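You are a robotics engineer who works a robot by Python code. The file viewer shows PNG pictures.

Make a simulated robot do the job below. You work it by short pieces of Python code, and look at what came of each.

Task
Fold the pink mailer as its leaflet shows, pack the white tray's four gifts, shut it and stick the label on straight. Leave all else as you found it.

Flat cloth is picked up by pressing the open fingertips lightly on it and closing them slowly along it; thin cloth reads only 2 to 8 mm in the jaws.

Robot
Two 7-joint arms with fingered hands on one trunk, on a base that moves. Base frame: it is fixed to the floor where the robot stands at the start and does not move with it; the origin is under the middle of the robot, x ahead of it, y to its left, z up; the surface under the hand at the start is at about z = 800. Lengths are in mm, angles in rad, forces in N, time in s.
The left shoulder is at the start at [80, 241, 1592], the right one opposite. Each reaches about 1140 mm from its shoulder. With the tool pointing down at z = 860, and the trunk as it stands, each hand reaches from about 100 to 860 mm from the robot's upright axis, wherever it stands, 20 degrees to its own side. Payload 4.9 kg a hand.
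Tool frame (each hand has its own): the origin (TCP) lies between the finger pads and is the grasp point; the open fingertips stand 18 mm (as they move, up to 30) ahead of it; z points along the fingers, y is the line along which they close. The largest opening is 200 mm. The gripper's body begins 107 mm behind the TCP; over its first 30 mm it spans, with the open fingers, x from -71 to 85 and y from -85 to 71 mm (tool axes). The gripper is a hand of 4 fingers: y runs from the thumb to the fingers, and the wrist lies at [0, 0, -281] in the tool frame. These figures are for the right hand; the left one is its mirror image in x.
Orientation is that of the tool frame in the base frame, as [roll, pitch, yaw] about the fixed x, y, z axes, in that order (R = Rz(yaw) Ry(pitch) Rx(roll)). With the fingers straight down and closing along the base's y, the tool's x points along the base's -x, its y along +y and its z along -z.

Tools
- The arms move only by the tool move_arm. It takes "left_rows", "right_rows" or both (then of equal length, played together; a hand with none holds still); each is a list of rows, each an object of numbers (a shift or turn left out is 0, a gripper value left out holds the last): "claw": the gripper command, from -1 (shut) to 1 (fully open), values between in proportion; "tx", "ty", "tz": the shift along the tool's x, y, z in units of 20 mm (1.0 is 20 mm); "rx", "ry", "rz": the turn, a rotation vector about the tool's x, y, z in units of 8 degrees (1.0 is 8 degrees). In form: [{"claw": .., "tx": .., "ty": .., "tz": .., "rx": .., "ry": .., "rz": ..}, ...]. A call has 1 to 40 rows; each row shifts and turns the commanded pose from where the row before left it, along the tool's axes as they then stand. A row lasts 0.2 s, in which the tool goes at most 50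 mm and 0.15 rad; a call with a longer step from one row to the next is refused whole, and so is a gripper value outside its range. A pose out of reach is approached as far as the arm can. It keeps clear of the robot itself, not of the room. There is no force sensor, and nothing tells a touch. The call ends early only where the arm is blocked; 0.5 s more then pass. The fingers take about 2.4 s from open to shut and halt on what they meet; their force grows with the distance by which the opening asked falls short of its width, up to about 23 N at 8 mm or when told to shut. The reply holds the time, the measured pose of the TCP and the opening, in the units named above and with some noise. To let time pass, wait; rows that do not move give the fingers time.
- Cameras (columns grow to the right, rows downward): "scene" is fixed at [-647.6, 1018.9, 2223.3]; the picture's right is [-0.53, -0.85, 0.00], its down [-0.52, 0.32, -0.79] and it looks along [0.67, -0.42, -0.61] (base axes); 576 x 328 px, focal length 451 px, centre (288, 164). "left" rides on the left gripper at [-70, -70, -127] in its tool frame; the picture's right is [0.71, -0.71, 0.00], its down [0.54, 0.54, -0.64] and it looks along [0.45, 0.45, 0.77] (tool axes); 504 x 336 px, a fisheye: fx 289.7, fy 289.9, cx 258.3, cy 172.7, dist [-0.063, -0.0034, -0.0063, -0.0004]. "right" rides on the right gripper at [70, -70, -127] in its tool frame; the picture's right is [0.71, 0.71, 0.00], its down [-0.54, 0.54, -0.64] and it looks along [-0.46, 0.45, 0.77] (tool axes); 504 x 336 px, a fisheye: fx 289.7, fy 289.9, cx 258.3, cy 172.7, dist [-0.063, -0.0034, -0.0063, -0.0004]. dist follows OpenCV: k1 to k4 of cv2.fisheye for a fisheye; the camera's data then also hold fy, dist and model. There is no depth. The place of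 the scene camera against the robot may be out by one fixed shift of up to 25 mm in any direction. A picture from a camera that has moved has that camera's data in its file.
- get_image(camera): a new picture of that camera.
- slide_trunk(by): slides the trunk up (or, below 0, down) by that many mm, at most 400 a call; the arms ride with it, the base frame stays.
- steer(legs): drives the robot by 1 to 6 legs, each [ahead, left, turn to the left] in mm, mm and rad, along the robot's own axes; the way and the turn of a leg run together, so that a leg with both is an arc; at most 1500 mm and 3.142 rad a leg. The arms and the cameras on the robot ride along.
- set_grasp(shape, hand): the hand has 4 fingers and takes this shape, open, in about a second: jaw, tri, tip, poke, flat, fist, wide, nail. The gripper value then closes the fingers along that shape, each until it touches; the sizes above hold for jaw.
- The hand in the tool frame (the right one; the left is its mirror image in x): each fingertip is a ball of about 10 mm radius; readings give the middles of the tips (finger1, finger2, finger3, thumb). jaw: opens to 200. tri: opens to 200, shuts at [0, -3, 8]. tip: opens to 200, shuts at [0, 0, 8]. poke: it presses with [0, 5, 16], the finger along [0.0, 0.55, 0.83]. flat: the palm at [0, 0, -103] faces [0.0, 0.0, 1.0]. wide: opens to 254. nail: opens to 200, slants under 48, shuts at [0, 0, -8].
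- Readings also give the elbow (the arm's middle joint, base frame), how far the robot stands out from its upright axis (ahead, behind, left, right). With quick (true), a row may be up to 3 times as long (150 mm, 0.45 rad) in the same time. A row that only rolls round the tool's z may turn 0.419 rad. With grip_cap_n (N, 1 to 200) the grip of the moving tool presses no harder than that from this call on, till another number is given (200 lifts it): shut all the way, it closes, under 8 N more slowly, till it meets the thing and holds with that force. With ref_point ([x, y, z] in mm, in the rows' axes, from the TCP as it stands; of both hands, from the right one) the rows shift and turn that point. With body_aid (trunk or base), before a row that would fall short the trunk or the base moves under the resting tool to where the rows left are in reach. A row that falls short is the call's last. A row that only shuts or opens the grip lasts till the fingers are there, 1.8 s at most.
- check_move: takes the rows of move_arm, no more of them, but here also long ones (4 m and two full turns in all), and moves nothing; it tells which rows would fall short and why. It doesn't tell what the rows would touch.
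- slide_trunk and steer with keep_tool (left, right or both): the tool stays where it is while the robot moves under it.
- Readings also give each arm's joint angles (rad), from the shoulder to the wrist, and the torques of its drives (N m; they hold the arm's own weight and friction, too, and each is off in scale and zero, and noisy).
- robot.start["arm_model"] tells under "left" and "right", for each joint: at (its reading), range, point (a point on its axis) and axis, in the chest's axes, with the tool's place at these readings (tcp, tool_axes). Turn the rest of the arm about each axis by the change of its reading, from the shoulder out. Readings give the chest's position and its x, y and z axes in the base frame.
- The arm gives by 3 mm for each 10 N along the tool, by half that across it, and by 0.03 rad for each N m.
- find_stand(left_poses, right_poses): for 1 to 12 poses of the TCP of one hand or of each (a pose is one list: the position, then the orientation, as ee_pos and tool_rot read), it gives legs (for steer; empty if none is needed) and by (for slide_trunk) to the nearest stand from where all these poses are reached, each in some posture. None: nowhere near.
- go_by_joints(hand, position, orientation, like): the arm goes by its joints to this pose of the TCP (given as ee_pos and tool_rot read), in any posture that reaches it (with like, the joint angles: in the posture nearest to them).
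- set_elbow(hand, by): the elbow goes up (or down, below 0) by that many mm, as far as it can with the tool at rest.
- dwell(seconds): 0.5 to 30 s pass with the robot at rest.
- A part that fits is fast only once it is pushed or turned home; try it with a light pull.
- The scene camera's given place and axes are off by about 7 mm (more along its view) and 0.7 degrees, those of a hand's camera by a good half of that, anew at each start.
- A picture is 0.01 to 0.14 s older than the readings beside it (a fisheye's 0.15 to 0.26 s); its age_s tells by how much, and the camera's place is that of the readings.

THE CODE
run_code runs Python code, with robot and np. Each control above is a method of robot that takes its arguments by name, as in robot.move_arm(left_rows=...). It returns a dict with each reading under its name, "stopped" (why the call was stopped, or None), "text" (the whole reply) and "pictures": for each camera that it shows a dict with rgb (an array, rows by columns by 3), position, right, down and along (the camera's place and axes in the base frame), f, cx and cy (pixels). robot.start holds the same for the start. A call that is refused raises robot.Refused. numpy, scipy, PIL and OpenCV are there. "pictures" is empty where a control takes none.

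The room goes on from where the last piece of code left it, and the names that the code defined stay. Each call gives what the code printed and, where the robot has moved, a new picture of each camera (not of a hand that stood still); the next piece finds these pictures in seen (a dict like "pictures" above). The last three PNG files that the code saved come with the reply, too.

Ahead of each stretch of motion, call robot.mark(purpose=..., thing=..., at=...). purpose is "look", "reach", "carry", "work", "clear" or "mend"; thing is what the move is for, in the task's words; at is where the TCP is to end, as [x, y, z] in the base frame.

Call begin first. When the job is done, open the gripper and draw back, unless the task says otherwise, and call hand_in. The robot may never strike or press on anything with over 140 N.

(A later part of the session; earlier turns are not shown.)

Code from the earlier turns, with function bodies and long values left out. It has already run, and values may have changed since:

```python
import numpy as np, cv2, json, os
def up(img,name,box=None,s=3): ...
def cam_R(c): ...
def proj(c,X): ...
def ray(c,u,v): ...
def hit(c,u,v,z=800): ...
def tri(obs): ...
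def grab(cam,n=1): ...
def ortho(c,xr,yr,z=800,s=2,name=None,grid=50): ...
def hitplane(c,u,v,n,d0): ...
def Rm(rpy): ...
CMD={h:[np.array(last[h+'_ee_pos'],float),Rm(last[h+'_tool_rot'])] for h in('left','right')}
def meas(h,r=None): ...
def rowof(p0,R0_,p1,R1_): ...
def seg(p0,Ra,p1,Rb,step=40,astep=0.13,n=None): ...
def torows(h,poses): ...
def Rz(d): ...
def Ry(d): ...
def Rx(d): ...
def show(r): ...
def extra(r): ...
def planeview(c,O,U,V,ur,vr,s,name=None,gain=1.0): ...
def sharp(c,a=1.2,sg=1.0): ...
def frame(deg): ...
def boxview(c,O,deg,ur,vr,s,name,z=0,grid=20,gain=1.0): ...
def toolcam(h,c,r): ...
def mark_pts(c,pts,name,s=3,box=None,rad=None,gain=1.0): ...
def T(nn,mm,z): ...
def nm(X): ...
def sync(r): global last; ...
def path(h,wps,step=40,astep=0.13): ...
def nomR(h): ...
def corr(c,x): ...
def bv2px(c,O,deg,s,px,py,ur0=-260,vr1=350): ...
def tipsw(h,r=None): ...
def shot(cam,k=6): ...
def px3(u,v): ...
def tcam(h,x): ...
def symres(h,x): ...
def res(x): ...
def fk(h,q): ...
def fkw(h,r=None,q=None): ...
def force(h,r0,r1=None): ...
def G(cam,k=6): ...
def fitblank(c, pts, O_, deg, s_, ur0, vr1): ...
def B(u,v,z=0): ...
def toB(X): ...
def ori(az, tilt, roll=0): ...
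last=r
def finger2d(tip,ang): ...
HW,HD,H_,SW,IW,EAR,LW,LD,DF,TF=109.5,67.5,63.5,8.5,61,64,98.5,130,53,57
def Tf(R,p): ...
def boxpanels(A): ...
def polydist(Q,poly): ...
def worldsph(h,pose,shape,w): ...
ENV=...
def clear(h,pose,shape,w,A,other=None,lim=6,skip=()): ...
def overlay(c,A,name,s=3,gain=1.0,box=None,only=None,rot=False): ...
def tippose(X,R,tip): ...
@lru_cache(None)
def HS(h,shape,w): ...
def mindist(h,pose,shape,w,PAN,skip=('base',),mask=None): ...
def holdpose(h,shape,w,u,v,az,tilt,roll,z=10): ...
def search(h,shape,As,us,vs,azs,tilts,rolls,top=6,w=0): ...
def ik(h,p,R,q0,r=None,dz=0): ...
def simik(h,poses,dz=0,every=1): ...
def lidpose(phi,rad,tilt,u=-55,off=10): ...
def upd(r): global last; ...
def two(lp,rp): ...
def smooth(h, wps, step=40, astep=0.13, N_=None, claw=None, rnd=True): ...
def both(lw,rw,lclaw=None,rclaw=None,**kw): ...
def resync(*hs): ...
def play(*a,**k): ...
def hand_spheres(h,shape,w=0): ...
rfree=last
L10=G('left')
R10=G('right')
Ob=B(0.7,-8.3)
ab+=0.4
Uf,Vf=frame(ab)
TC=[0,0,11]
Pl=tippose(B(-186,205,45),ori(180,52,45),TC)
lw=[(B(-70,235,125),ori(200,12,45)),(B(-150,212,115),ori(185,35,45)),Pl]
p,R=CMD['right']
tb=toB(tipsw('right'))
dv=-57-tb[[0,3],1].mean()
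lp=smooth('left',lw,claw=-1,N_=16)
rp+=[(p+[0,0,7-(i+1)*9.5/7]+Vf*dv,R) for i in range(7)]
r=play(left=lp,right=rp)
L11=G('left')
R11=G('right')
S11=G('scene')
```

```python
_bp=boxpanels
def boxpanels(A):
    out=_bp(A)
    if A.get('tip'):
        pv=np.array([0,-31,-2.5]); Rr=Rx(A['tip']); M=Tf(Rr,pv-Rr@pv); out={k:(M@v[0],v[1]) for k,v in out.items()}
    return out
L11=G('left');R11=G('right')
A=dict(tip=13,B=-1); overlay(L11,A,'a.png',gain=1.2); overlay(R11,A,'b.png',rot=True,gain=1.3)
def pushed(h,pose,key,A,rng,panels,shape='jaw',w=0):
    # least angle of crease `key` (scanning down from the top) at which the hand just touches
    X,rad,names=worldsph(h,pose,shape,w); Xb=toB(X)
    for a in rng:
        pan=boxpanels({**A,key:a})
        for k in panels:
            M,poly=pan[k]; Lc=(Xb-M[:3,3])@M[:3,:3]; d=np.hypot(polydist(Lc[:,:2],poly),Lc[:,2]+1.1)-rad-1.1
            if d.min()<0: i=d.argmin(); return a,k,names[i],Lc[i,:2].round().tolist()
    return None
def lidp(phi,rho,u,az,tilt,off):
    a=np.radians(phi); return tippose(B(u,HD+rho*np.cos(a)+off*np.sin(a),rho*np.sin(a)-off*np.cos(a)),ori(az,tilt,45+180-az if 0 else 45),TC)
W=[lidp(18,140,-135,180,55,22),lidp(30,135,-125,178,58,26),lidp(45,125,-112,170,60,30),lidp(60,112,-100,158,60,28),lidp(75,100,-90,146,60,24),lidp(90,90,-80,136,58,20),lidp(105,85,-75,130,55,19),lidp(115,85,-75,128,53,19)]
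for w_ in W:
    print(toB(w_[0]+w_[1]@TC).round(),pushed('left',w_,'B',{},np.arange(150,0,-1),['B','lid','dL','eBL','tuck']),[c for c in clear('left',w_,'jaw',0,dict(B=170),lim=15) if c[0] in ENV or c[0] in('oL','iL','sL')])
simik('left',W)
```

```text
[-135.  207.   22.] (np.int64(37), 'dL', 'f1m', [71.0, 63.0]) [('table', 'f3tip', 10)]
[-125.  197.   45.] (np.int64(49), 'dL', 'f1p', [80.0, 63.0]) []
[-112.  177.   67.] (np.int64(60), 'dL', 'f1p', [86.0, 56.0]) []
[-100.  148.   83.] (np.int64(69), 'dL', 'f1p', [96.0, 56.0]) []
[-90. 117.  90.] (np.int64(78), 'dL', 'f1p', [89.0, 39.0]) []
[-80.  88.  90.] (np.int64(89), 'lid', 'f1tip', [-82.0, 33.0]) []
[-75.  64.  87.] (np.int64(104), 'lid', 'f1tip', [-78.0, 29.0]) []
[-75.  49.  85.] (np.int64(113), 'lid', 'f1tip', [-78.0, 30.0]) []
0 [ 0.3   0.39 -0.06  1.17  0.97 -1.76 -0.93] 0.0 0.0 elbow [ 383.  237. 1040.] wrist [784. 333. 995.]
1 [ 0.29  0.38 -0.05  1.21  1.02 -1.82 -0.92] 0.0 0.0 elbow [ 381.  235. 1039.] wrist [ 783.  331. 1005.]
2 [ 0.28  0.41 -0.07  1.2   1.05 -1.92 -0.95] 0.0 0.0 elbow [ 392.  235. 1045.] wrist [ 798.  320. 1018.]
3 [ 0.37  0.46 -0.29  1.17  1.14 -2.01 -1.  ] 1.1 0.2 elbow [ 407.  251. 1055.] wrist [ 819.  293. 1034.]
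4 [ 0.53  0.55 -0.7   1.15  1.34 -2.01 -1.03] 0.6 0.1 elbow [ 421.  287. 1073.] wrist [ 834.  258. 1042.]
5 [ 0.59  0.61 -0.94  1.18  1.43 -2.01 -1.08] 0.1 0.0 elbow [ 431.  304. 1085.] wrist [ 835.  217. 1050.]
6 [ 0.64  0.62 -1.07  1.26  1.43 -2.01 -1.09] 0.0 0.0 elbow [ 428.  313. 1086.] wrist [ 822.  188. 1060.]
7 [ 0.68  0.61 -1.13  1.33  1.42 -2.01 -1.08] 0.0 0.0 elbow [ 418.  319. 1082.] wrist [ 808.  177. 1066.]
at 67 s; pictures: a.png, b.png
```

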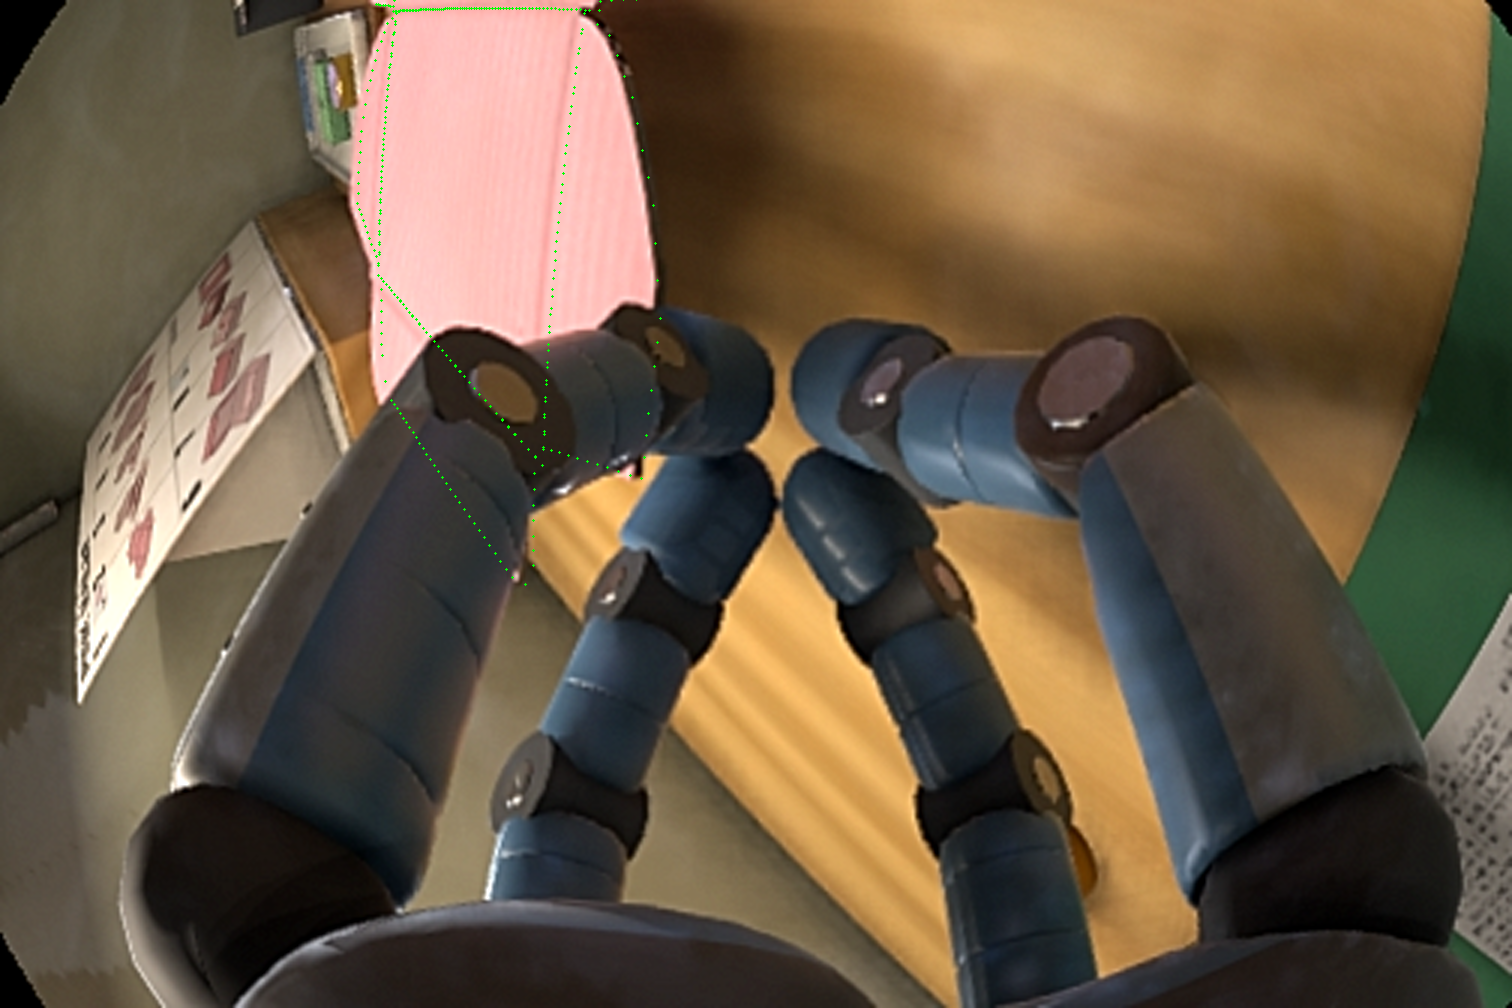

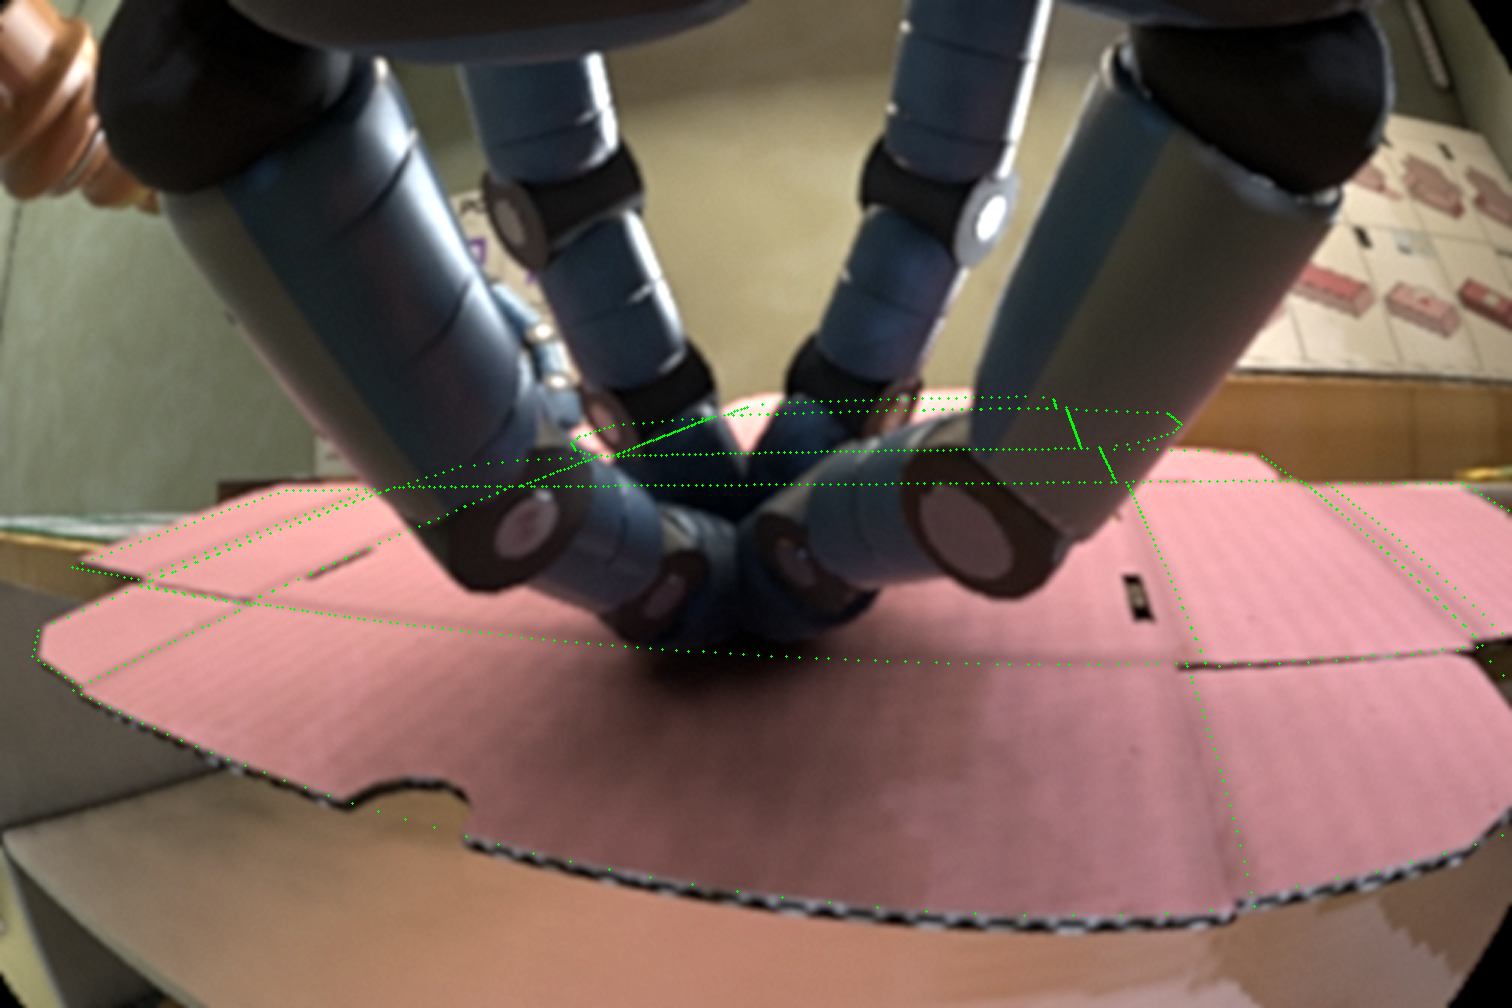

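```python
LP=['B','lid','dL','eBL','tuck']
for u_,z_,tl in[(-155,16,58),(-150,16,58),(-150,22,62),(-145,16,60)]:
    w_=tippose(B(u_,205,z_),ori(180,tl,45),TC); print(u_,z_,tl,pushed('left',w_,'tip',{},np.arange(40,0,-.5),LP),[c for c in clear('left',w_,'jaw',0,dict(B=170),lim=15) if c[0] in ENV])
W=[tippose(B(-150,205,17),ori(180,59,45),TC),lidp(22,138,-138,180,64,22),lidp(34,130,-122,178,68,28),lidp(48,120,-108,174,68,32),lidp(62,108,-98,168,64,30),lidp(76,96,-90,161,58,25),lidp(90,86,-84,155,52,20),lidp(103,82,-82,152,46,19),lidp(115,82,-82,150,42,19)]
Ph=holdpose('right','jaw',0,24,-10,-70,50,45)
for w_ in W:
    pu=pushed('left',w_,'B',{},np.arange(150,0,-1),LP)
    print(toB(w_[0]+w_[1]@TC).round(),pu,[c for c in clear('left',w_,'jaw',0,dict(B=170),lim=15) if c[0] in ENV or c[0] in('oL','iL','sL')],[c for c in clear('right',Ph,'jaw',0,dict(B=pu[0],lid=8),lim=15,other=('left',w_,'jaw',0)) if c[0] not in('base','table','F')])
simik('left',W)
print(robot.check_move(left_rows=torows('left',smooth('left',W,step=22)))['text'])
```

```text
-155 16 58 (np.float64(11.5), 'dL', 'f1d', [63.0, 63.0]) [('table', 'f3tip', 3)]
-150 16 58 (np.float64(13.5), 'dL', 'f1m', [61.0, 62.0]) [('table', 'f3tip', 3)]
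-150 22 62 (np.float64(14.0), 'dL', 'f1m', [63.0, 64.0]) [('table', 'f3m', 9)]
-145 16 60 (np.float64(14.0), 'dL', 'f1m', [61.0, 58.0]) [('table', 'f3tip', 3)]
[-150.  205.   17.] (np.int64(24), 'dL', 'f1m', [64.0, 62.0]) [('table', 'f3tip', 4)] []
[-138.  204.   31.] (np.int64(34), 'dL', 'f1m', [68.0, 60.0]) [] []
[-122.  191.   49.] (np.int64(48), 'dL', 'f1m', [71.0, 62.0]) [] []
[-108.  172.   68.] (np.int64(61), 'dL', 'f1p', [78.0, 57.0]) [] []
[-98. 145.  81.] (np.int64(73), 'dL', 'f1p', [87.0, 55.0]) [] []
[-90. 115.  87.] (np.int64(83), 'dL', 'f1p', [83.0, 35.0]) [] []
[-84.  88.  86.] (np.int64(93), 'lid', 'f1m', [-98.0, 50.0]) [] []
[-82.  68.  84.] (np.int64(103), 'lid', 'f1m', [-94.0, 49.0]) [] []
[-82.  50.  82.] (np.int64(114), 'lid', 'f1tip', [-81.0, 27.0]) [] []
0 [ 0.32  0.41 -0.04  1.08  1.01 -1.78 -1.  ] 0.0 0.0 elbow [ 390.  245. 1045.] wrist [782. 359. 973.]
1 [ 0.31  0.41 -0.02  1.06  1.08 -1.79 -1.01] 0.0 0.0 elbow [ 390.  244. 1045.] wrist [781. 359. 965.]
2 [ 0.29  0.4  -0.01  1.08  1.15 -1.84 -0.99] 0.0 0.0 elbow [ 386.  239. 1042.] wrist [777. 352. 964.]
3 [ 0.28  0.38 -0.02  1.16  1.16 -1.9  -0.96] 0.0 0.0 elbow [ 378.  233. 1037.] wrist [777. 336. 982.]
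4 [ 0.27  0.35 -0.06  1.27  1.12 -1.98 -0.93] 0.0 0.0 elbow [ 370.  228. 1033.] wrist [ 776.  314. 1015.]
5 [ 0.4   0.34 -0.3   1.39  1.12 -2.01 -0.9 ] 2.2 0.5 elbow [ 360.  240. 1030.] wrist [ 772.  283. 1047.]
6 [ 0.59  0.34 -0.61  1.49  1.13 -2.01 -0.88] 2.1 0.4 elbow [ 348.  260. 1028.] wrist [ 761.  252. 1071.]
7 [ 0.72  0.34 -0.81  1.6   1.09 -2.01 -0.85] 0.8 0.2 elbow [ 335.  272. 1026.] wrist [ 742.  227. 1092.]
8 [ 0.83  0.33 -0.97  1.68  1.06 -2.01 -0.83] 0.3 0.1 elbow [ 322.  281. 1023.] wrist [ 723.  211. 1105.]
every row is in reach
left fingertips at the last pose, as now bent (base frame): [[587.0, 202.0, 894.0], [604.0, 197.0, 894.0], [607.0, 210.0, 882.0], [590.0, 216.0, 882.0]]
at 67 s; pictures: scene
```

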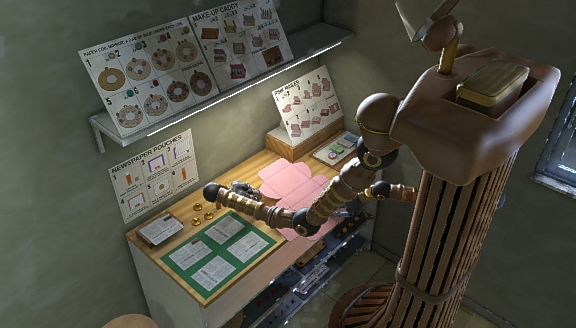

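```python
for v_,tl in[(10,50),(20,50),(25,52),(20,55)]:
    Ph=holdpose('right','jaw',0,24,v_,-70,tl,45); print(v_,tl,[c for c in clear('right',Ph,'jaw',0,dict(B=117,lid=5),lim=15,other=('left',W[-1],'jaw',0)) if c[1][2:] not in('tip','d') or c[0] not in('base','table')])
for u_,z_,tl in[(-130,28,65),(-125,30,66),(-128,26,64)]:
    w_=tippose(B(u_,200,z_),ori(180,tl,45),TC); print(u_,z_,tl,pushed('left',w_,'tip',{},np.arange(40,0,-.5),LP),pushed('left',w_,'B',{},np.arange(90,0,-1),LP),[c for c in clear('left',w_,'jaw',0,dict(B=170),lim=15) if c[0] in ENV])
p,R=CMD['right']
P1=tippose(B(-128,200,28),ori(180,65,45),TC)
lp=smooth('left',[tippose(B(-165,202,32),ori(180,60,45),TC),P1],step=14,astep=0.06); rp=seg(p,R,p+[0,0,-3],R,n=3)
robot.mark(purpose='reach',thing='lid and back wall of the mailer',at=P1[0].round().tolist())
r=play(left=lp,right=rp); print(toB(tipsw('right')).round(1),toB(tipsw('left')).round(1))
L11=G('left');R11=G('right'); A=dict(tip=20); overlay(L11,A,'a.png',gain=1.2); overlay(R11,A,'b.png',rot=True,gain=1.3)
```

```text
10 50 [('base', 'thm', 5), ('base', 'f1m', 5), ('lid', 'f3p', 11), ('lid', 'palm', 11), ('lid', 'f3m', 12), ('tuck', 'palm', 12)]
20 50 [('lid', 'f3p', 2), ('lid', 'palm', 2), ('lid', 'f3m', 4), ('base', 'thm', 5), ('base', 'f1m', 5), ('tuck', 'palm', 6), ('B', 'f3m', 7), ('B', 'f3d', 9), ('lid', 'f3d', 11), ('dR', 'palm', 11), ('F', 'cam', 13), ('B', 'f3tip', 13), ('dR', 'f3p', 14)]
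25 52 [('lid', 'f3p', 0), ('lid', 'f3m', 1), ('lid', 'palm', 3), ('base', 'thm', 4), ('base', 'f1m', 4), ('B', 'f3m', 4), ('F', 'cam', 5), ('B', 'f3d', 5), ('tuck', 'palm', 8), ('B', 'f3tip', 9), ('lid', 'f3d', 9), ('dR', 'palm', 11), ('B', 'f2d', 13), ('B', 'f2tip', 13), ('eFR', 'cam', 14), ('B', 'f2m', 14), ('lid', 'f2m', 14), ('dR', 'f3p', 14)]
20 55 [('F', 'cam', 0), ('base', 'thm', 3), ('base', 'f1m', 3), ('lid', 'f3p', 8), ('lid', 'f3m', 8), ('B', 'f3m', 10), ('eFR', 'cam', 11), ('B', 'f3d', 11), ('lid', 'f3d', 13), ('base', 'thp', 14), ('base', 'f1p', 14), ('B', 'f3tip', 14), ('lid', 'palm', 15)]
-130 28 65 (np.float64(20.5), 'dL', 'f1m', [57.0, 59.0]) (np.int64(37), 'dL', 'f1m', [64.0, 59.0]) [('table', 'f3m', 13)]
-125 30 66 (np.float64(22.0), 'dL', 'f1m', [57.0, 62.0]) (np.int64(39), 'dL', 'f1m', [66.0, 62.0]) [('table', 'f3m', 15)]
-128 26 64 (np.float64(20.5), 'dL', 'f1m', [56.0, 57.0]) (np.int64(38), 'dL', 'f1m', [65.0, 64.0]) [('table', 'f3m', 12)]
  >> left joints allow a turn about the tool's z of: [1.92, -4.014]
  >> right joints allow a turn about the tool's z of: [0.175, -3.491]
left [727.9 297.2 836.1] err [0.9 0.5 0.5] [0.1 0.1 0.3] w 0.0 jaw q [ 0.29  0.4  -0.01  1.07  1.1  -1.78 -1.  ]
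right [517.3  73.4 815.7] err [0.5 0.7 0.8] [ 0.1 -0.1  0. ] w 0.1 jaw q [-0.22 -0.62 -0.34  2.13 -0.42 -0.68 -0.49]
t 69.2 stopped None
[[ 17.8 -57.4   1.9]
 [ 15.8 -48.9  12.1]
 [ 28.9 -44.7  13.6]
 [ 29.8 -54.    2.9]] [[-127.1  194.8   35.4]
 [-126.9  207.2   34.3]
 [-131.9  207.1   23.2]
 [-132.6  193.7   22.9]]
at 69 s; pictures: scene, right, left, a.png, b.png
```

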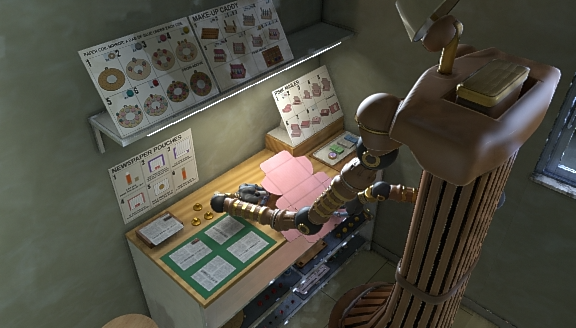

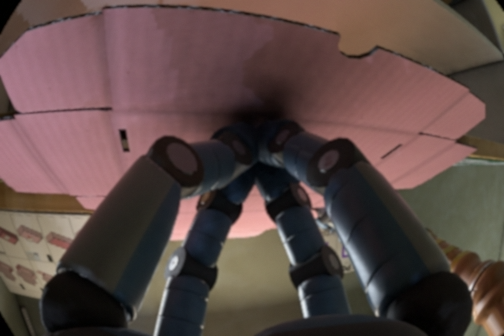

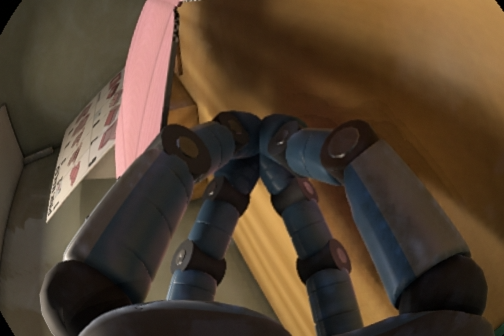

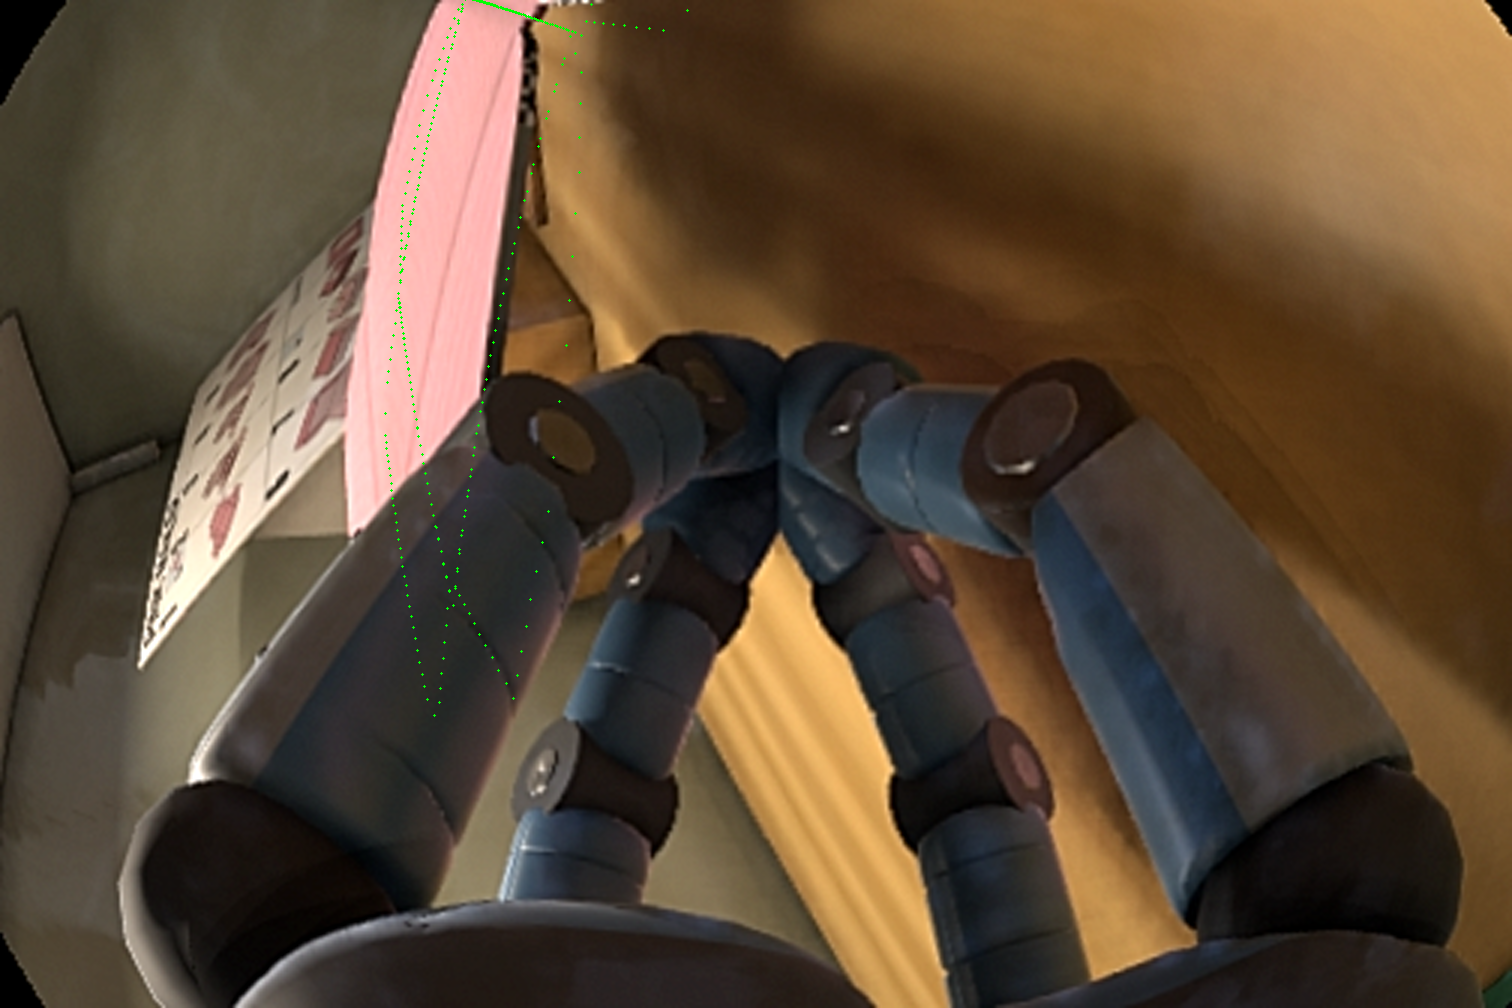

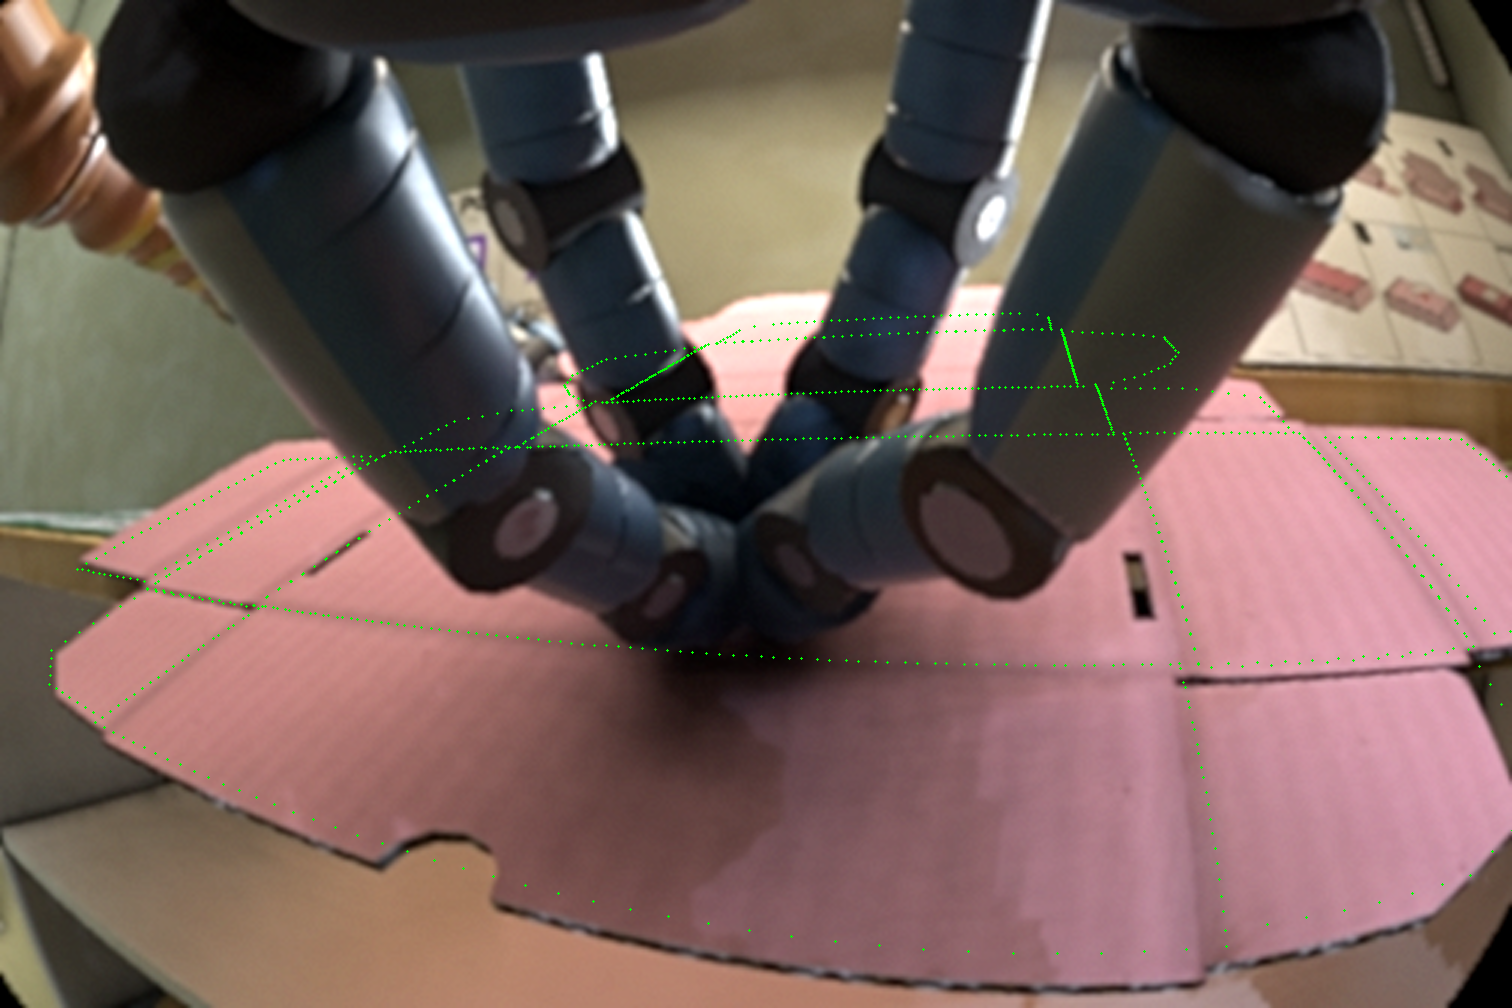

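```python
p,R=CMD['right']; tb=toB(tipsw('right'))[[0,3]].mean(0); print(tb)
def rt(v,z,u=None): return (p+Vf*(v-tb[1])+np.array([0,0,z-tb[2]+0.8])+(0 if u is None else Uf*(u-tb[0])),R)
rp=[rt(-57,7),rt(-52,15),rt(-32,26),rt(-8,34),rt(8,33),rt(11,26),rt(12,20),rt(13,15),rt(14,11),rt(14,7.5)]
robot.mark(purpose='work',thing='back wall of the mailer',at=rp[-1][0].round().tolist())
r=play(right=rp); print(force('right',rfree),toB(tipsw('right')).round(1),toB(tipsw('left')).round(1))
L11=G('left');R11=G('right'); A=dict(B=37); overlay(L11,A,'a.png',gain=1.2); overlay(R11,A,'b.png',rot=True,gain=1.3); S11=G('scene'); up(S11['rgb'],'c.png',(210,130,400,260),8)
```

```text
[ 23.80596188 -55.67672937   2.41602284]
  >> right joints allow a turn about the tool's z of: [0.698, -3.316]
left [727.7 297.  836.2] err [0.7 0.3 0.6] [0.1 0.1 0.3] w 0.0 jaw q [ 0.29  0.4  -0.01  1.07  1.1  -1.78 -1.  ]
right [585.   90.2 824.6] err [0.8 0.1 3.8] [ 0.  -0.1  0. ] w 0.1 jaw q [-0.24 -0.47 -0.28  2.09 -0.3  -0.77 -0.56]
t 71.6 stopped None
[-3.3 -2.5  7. ] [[17.5 12.8 11.2]
 [16.4 20.8 21. ]
 [29.5 25.  22.5]
 [30.4 15.8 11.8]] [[-127.   194.5   35.5]
 [-126.8  207.    34.4]
 [-131.8  206.9   23.3]
 [-132.5  193.5   23. ]]
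at 72 s; pictures: scene, right, a.png, b.png, c.png
```

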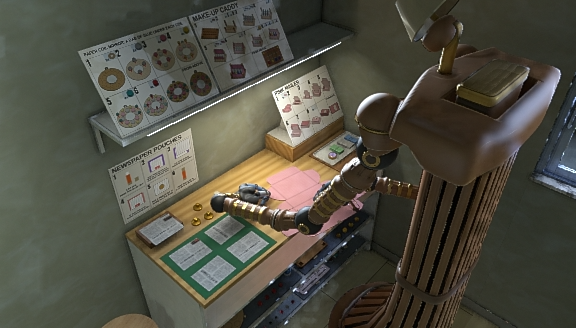

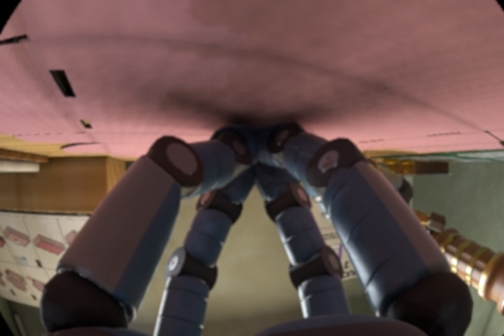

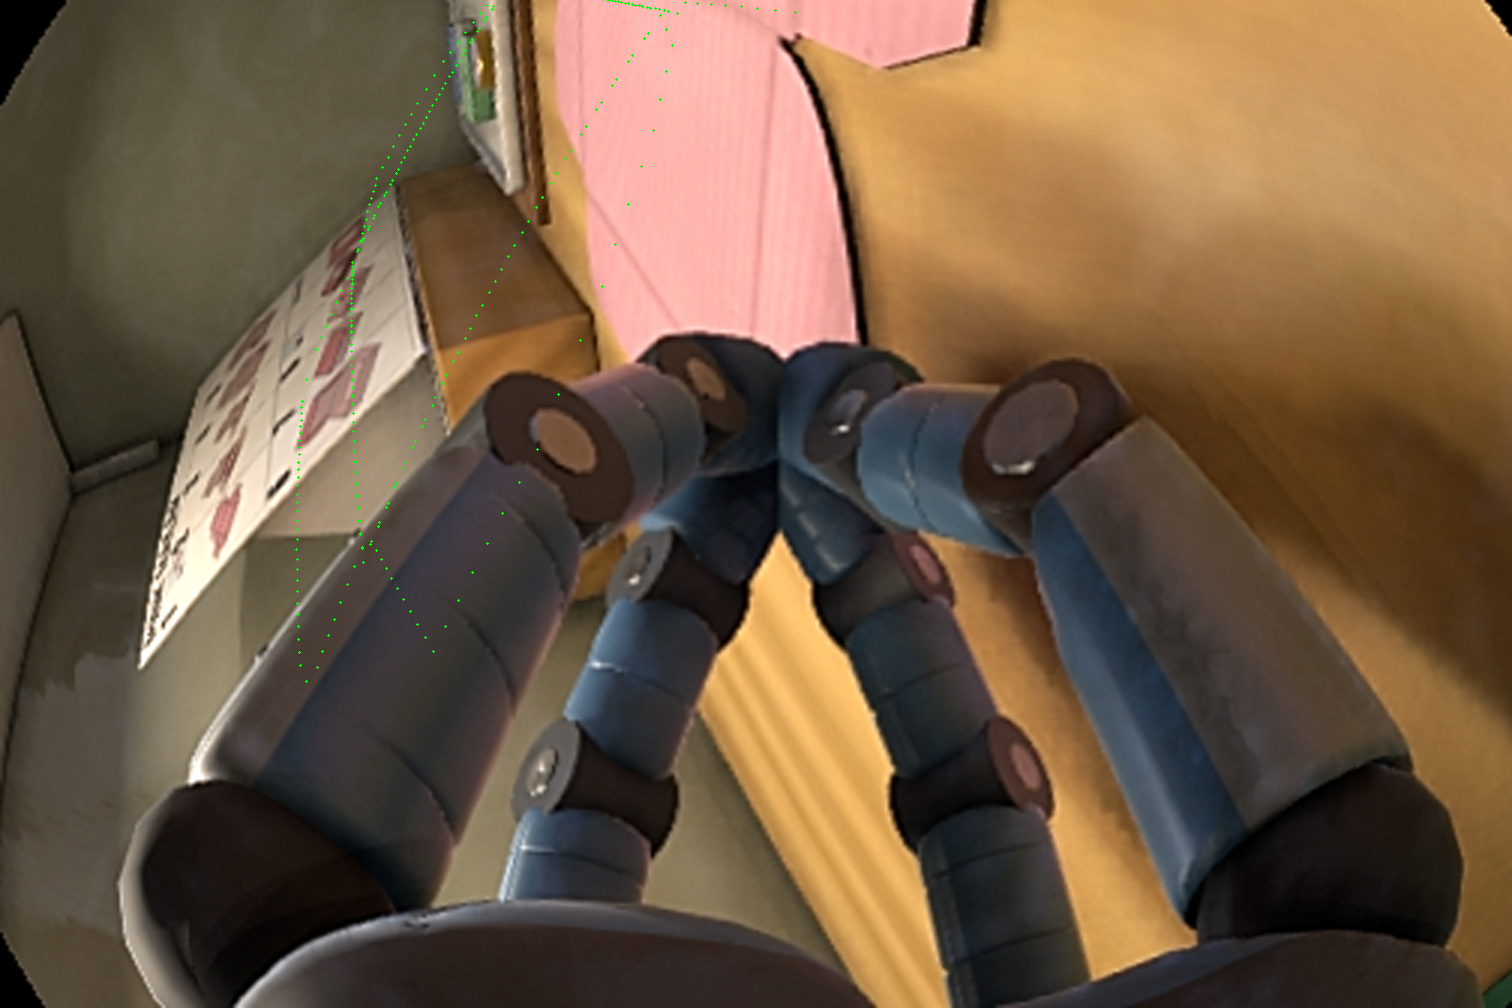

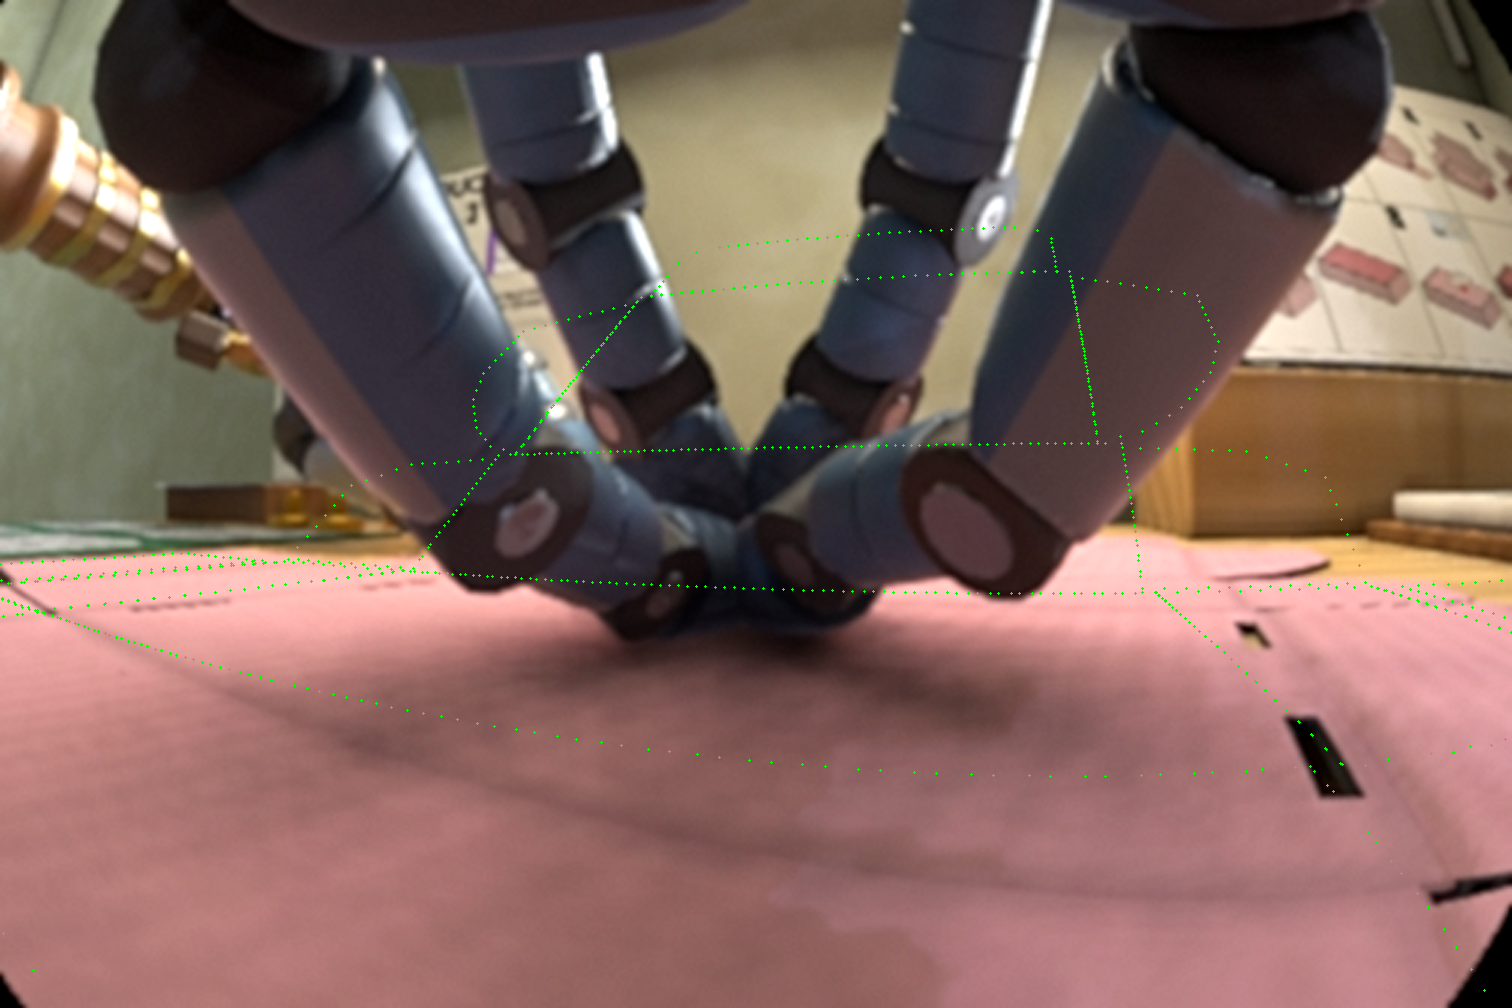

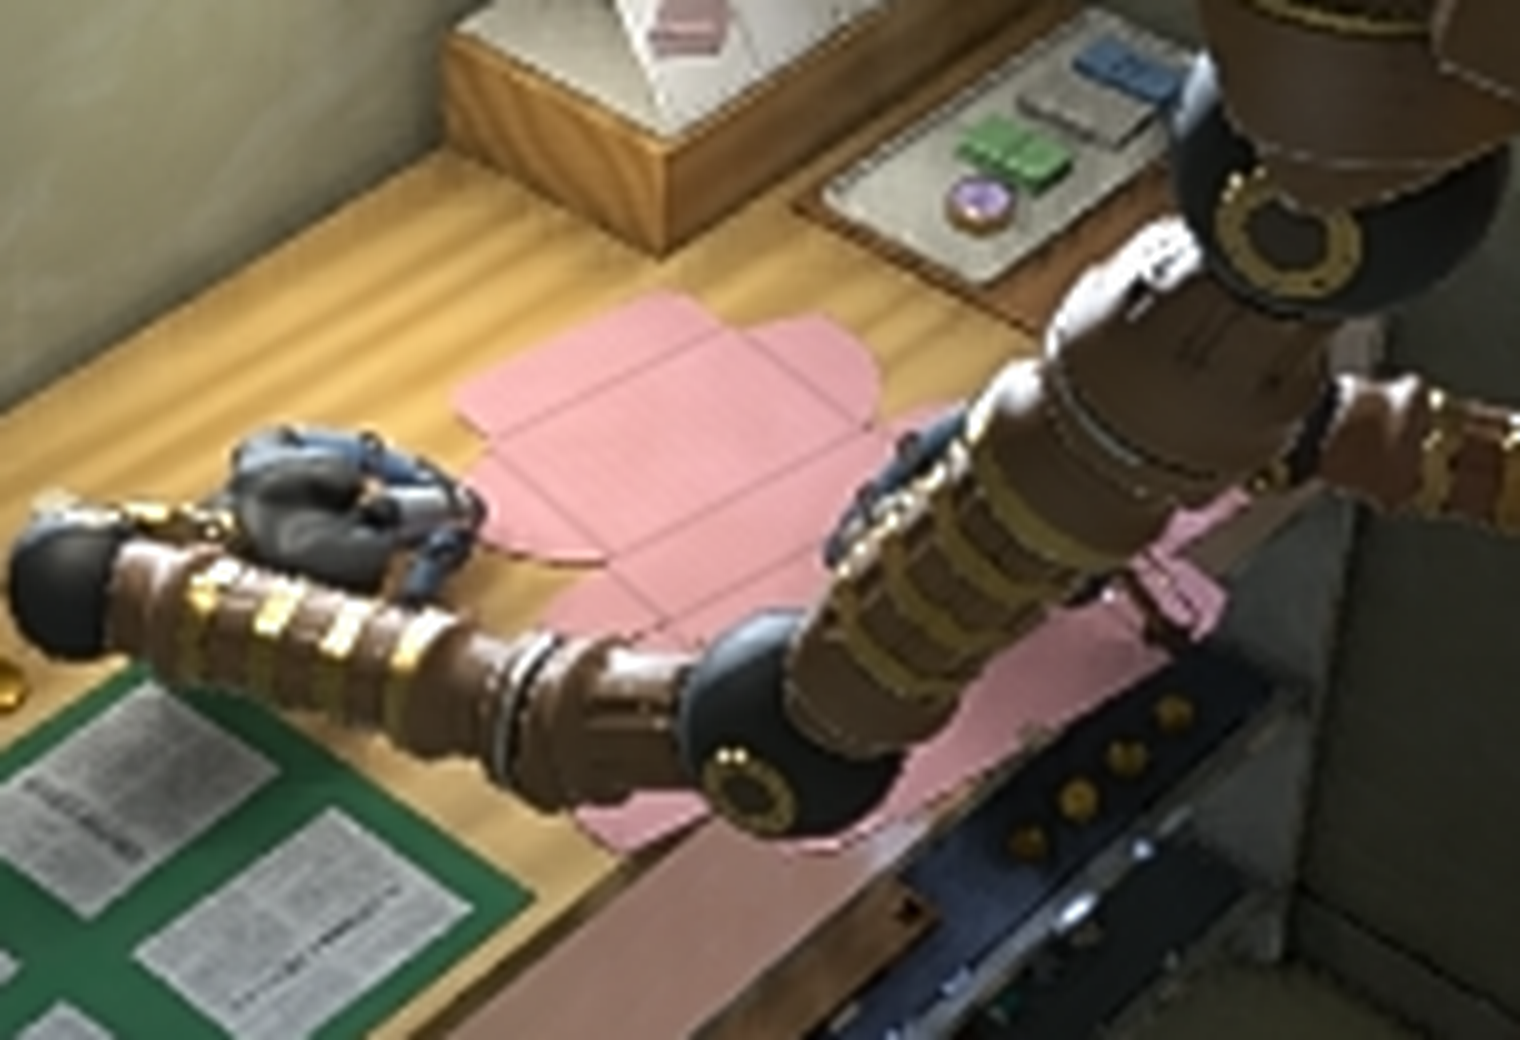

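```python
boxview(sharp(L11),Ob,ab,(-200,220),(60,340),3.5,'a.png',gain=1.1); boxview(sharp(R11),Ob,ab,(-140,200),(-130,100),4,'b.png',gain=1.3); boxview(sharp(S11),Ob+[14,-15,0],ab,(-300,300),(-180,380),2.0,'c.png')
```

```text
at 72 s; pictures: a.png, b.png, c.png
```

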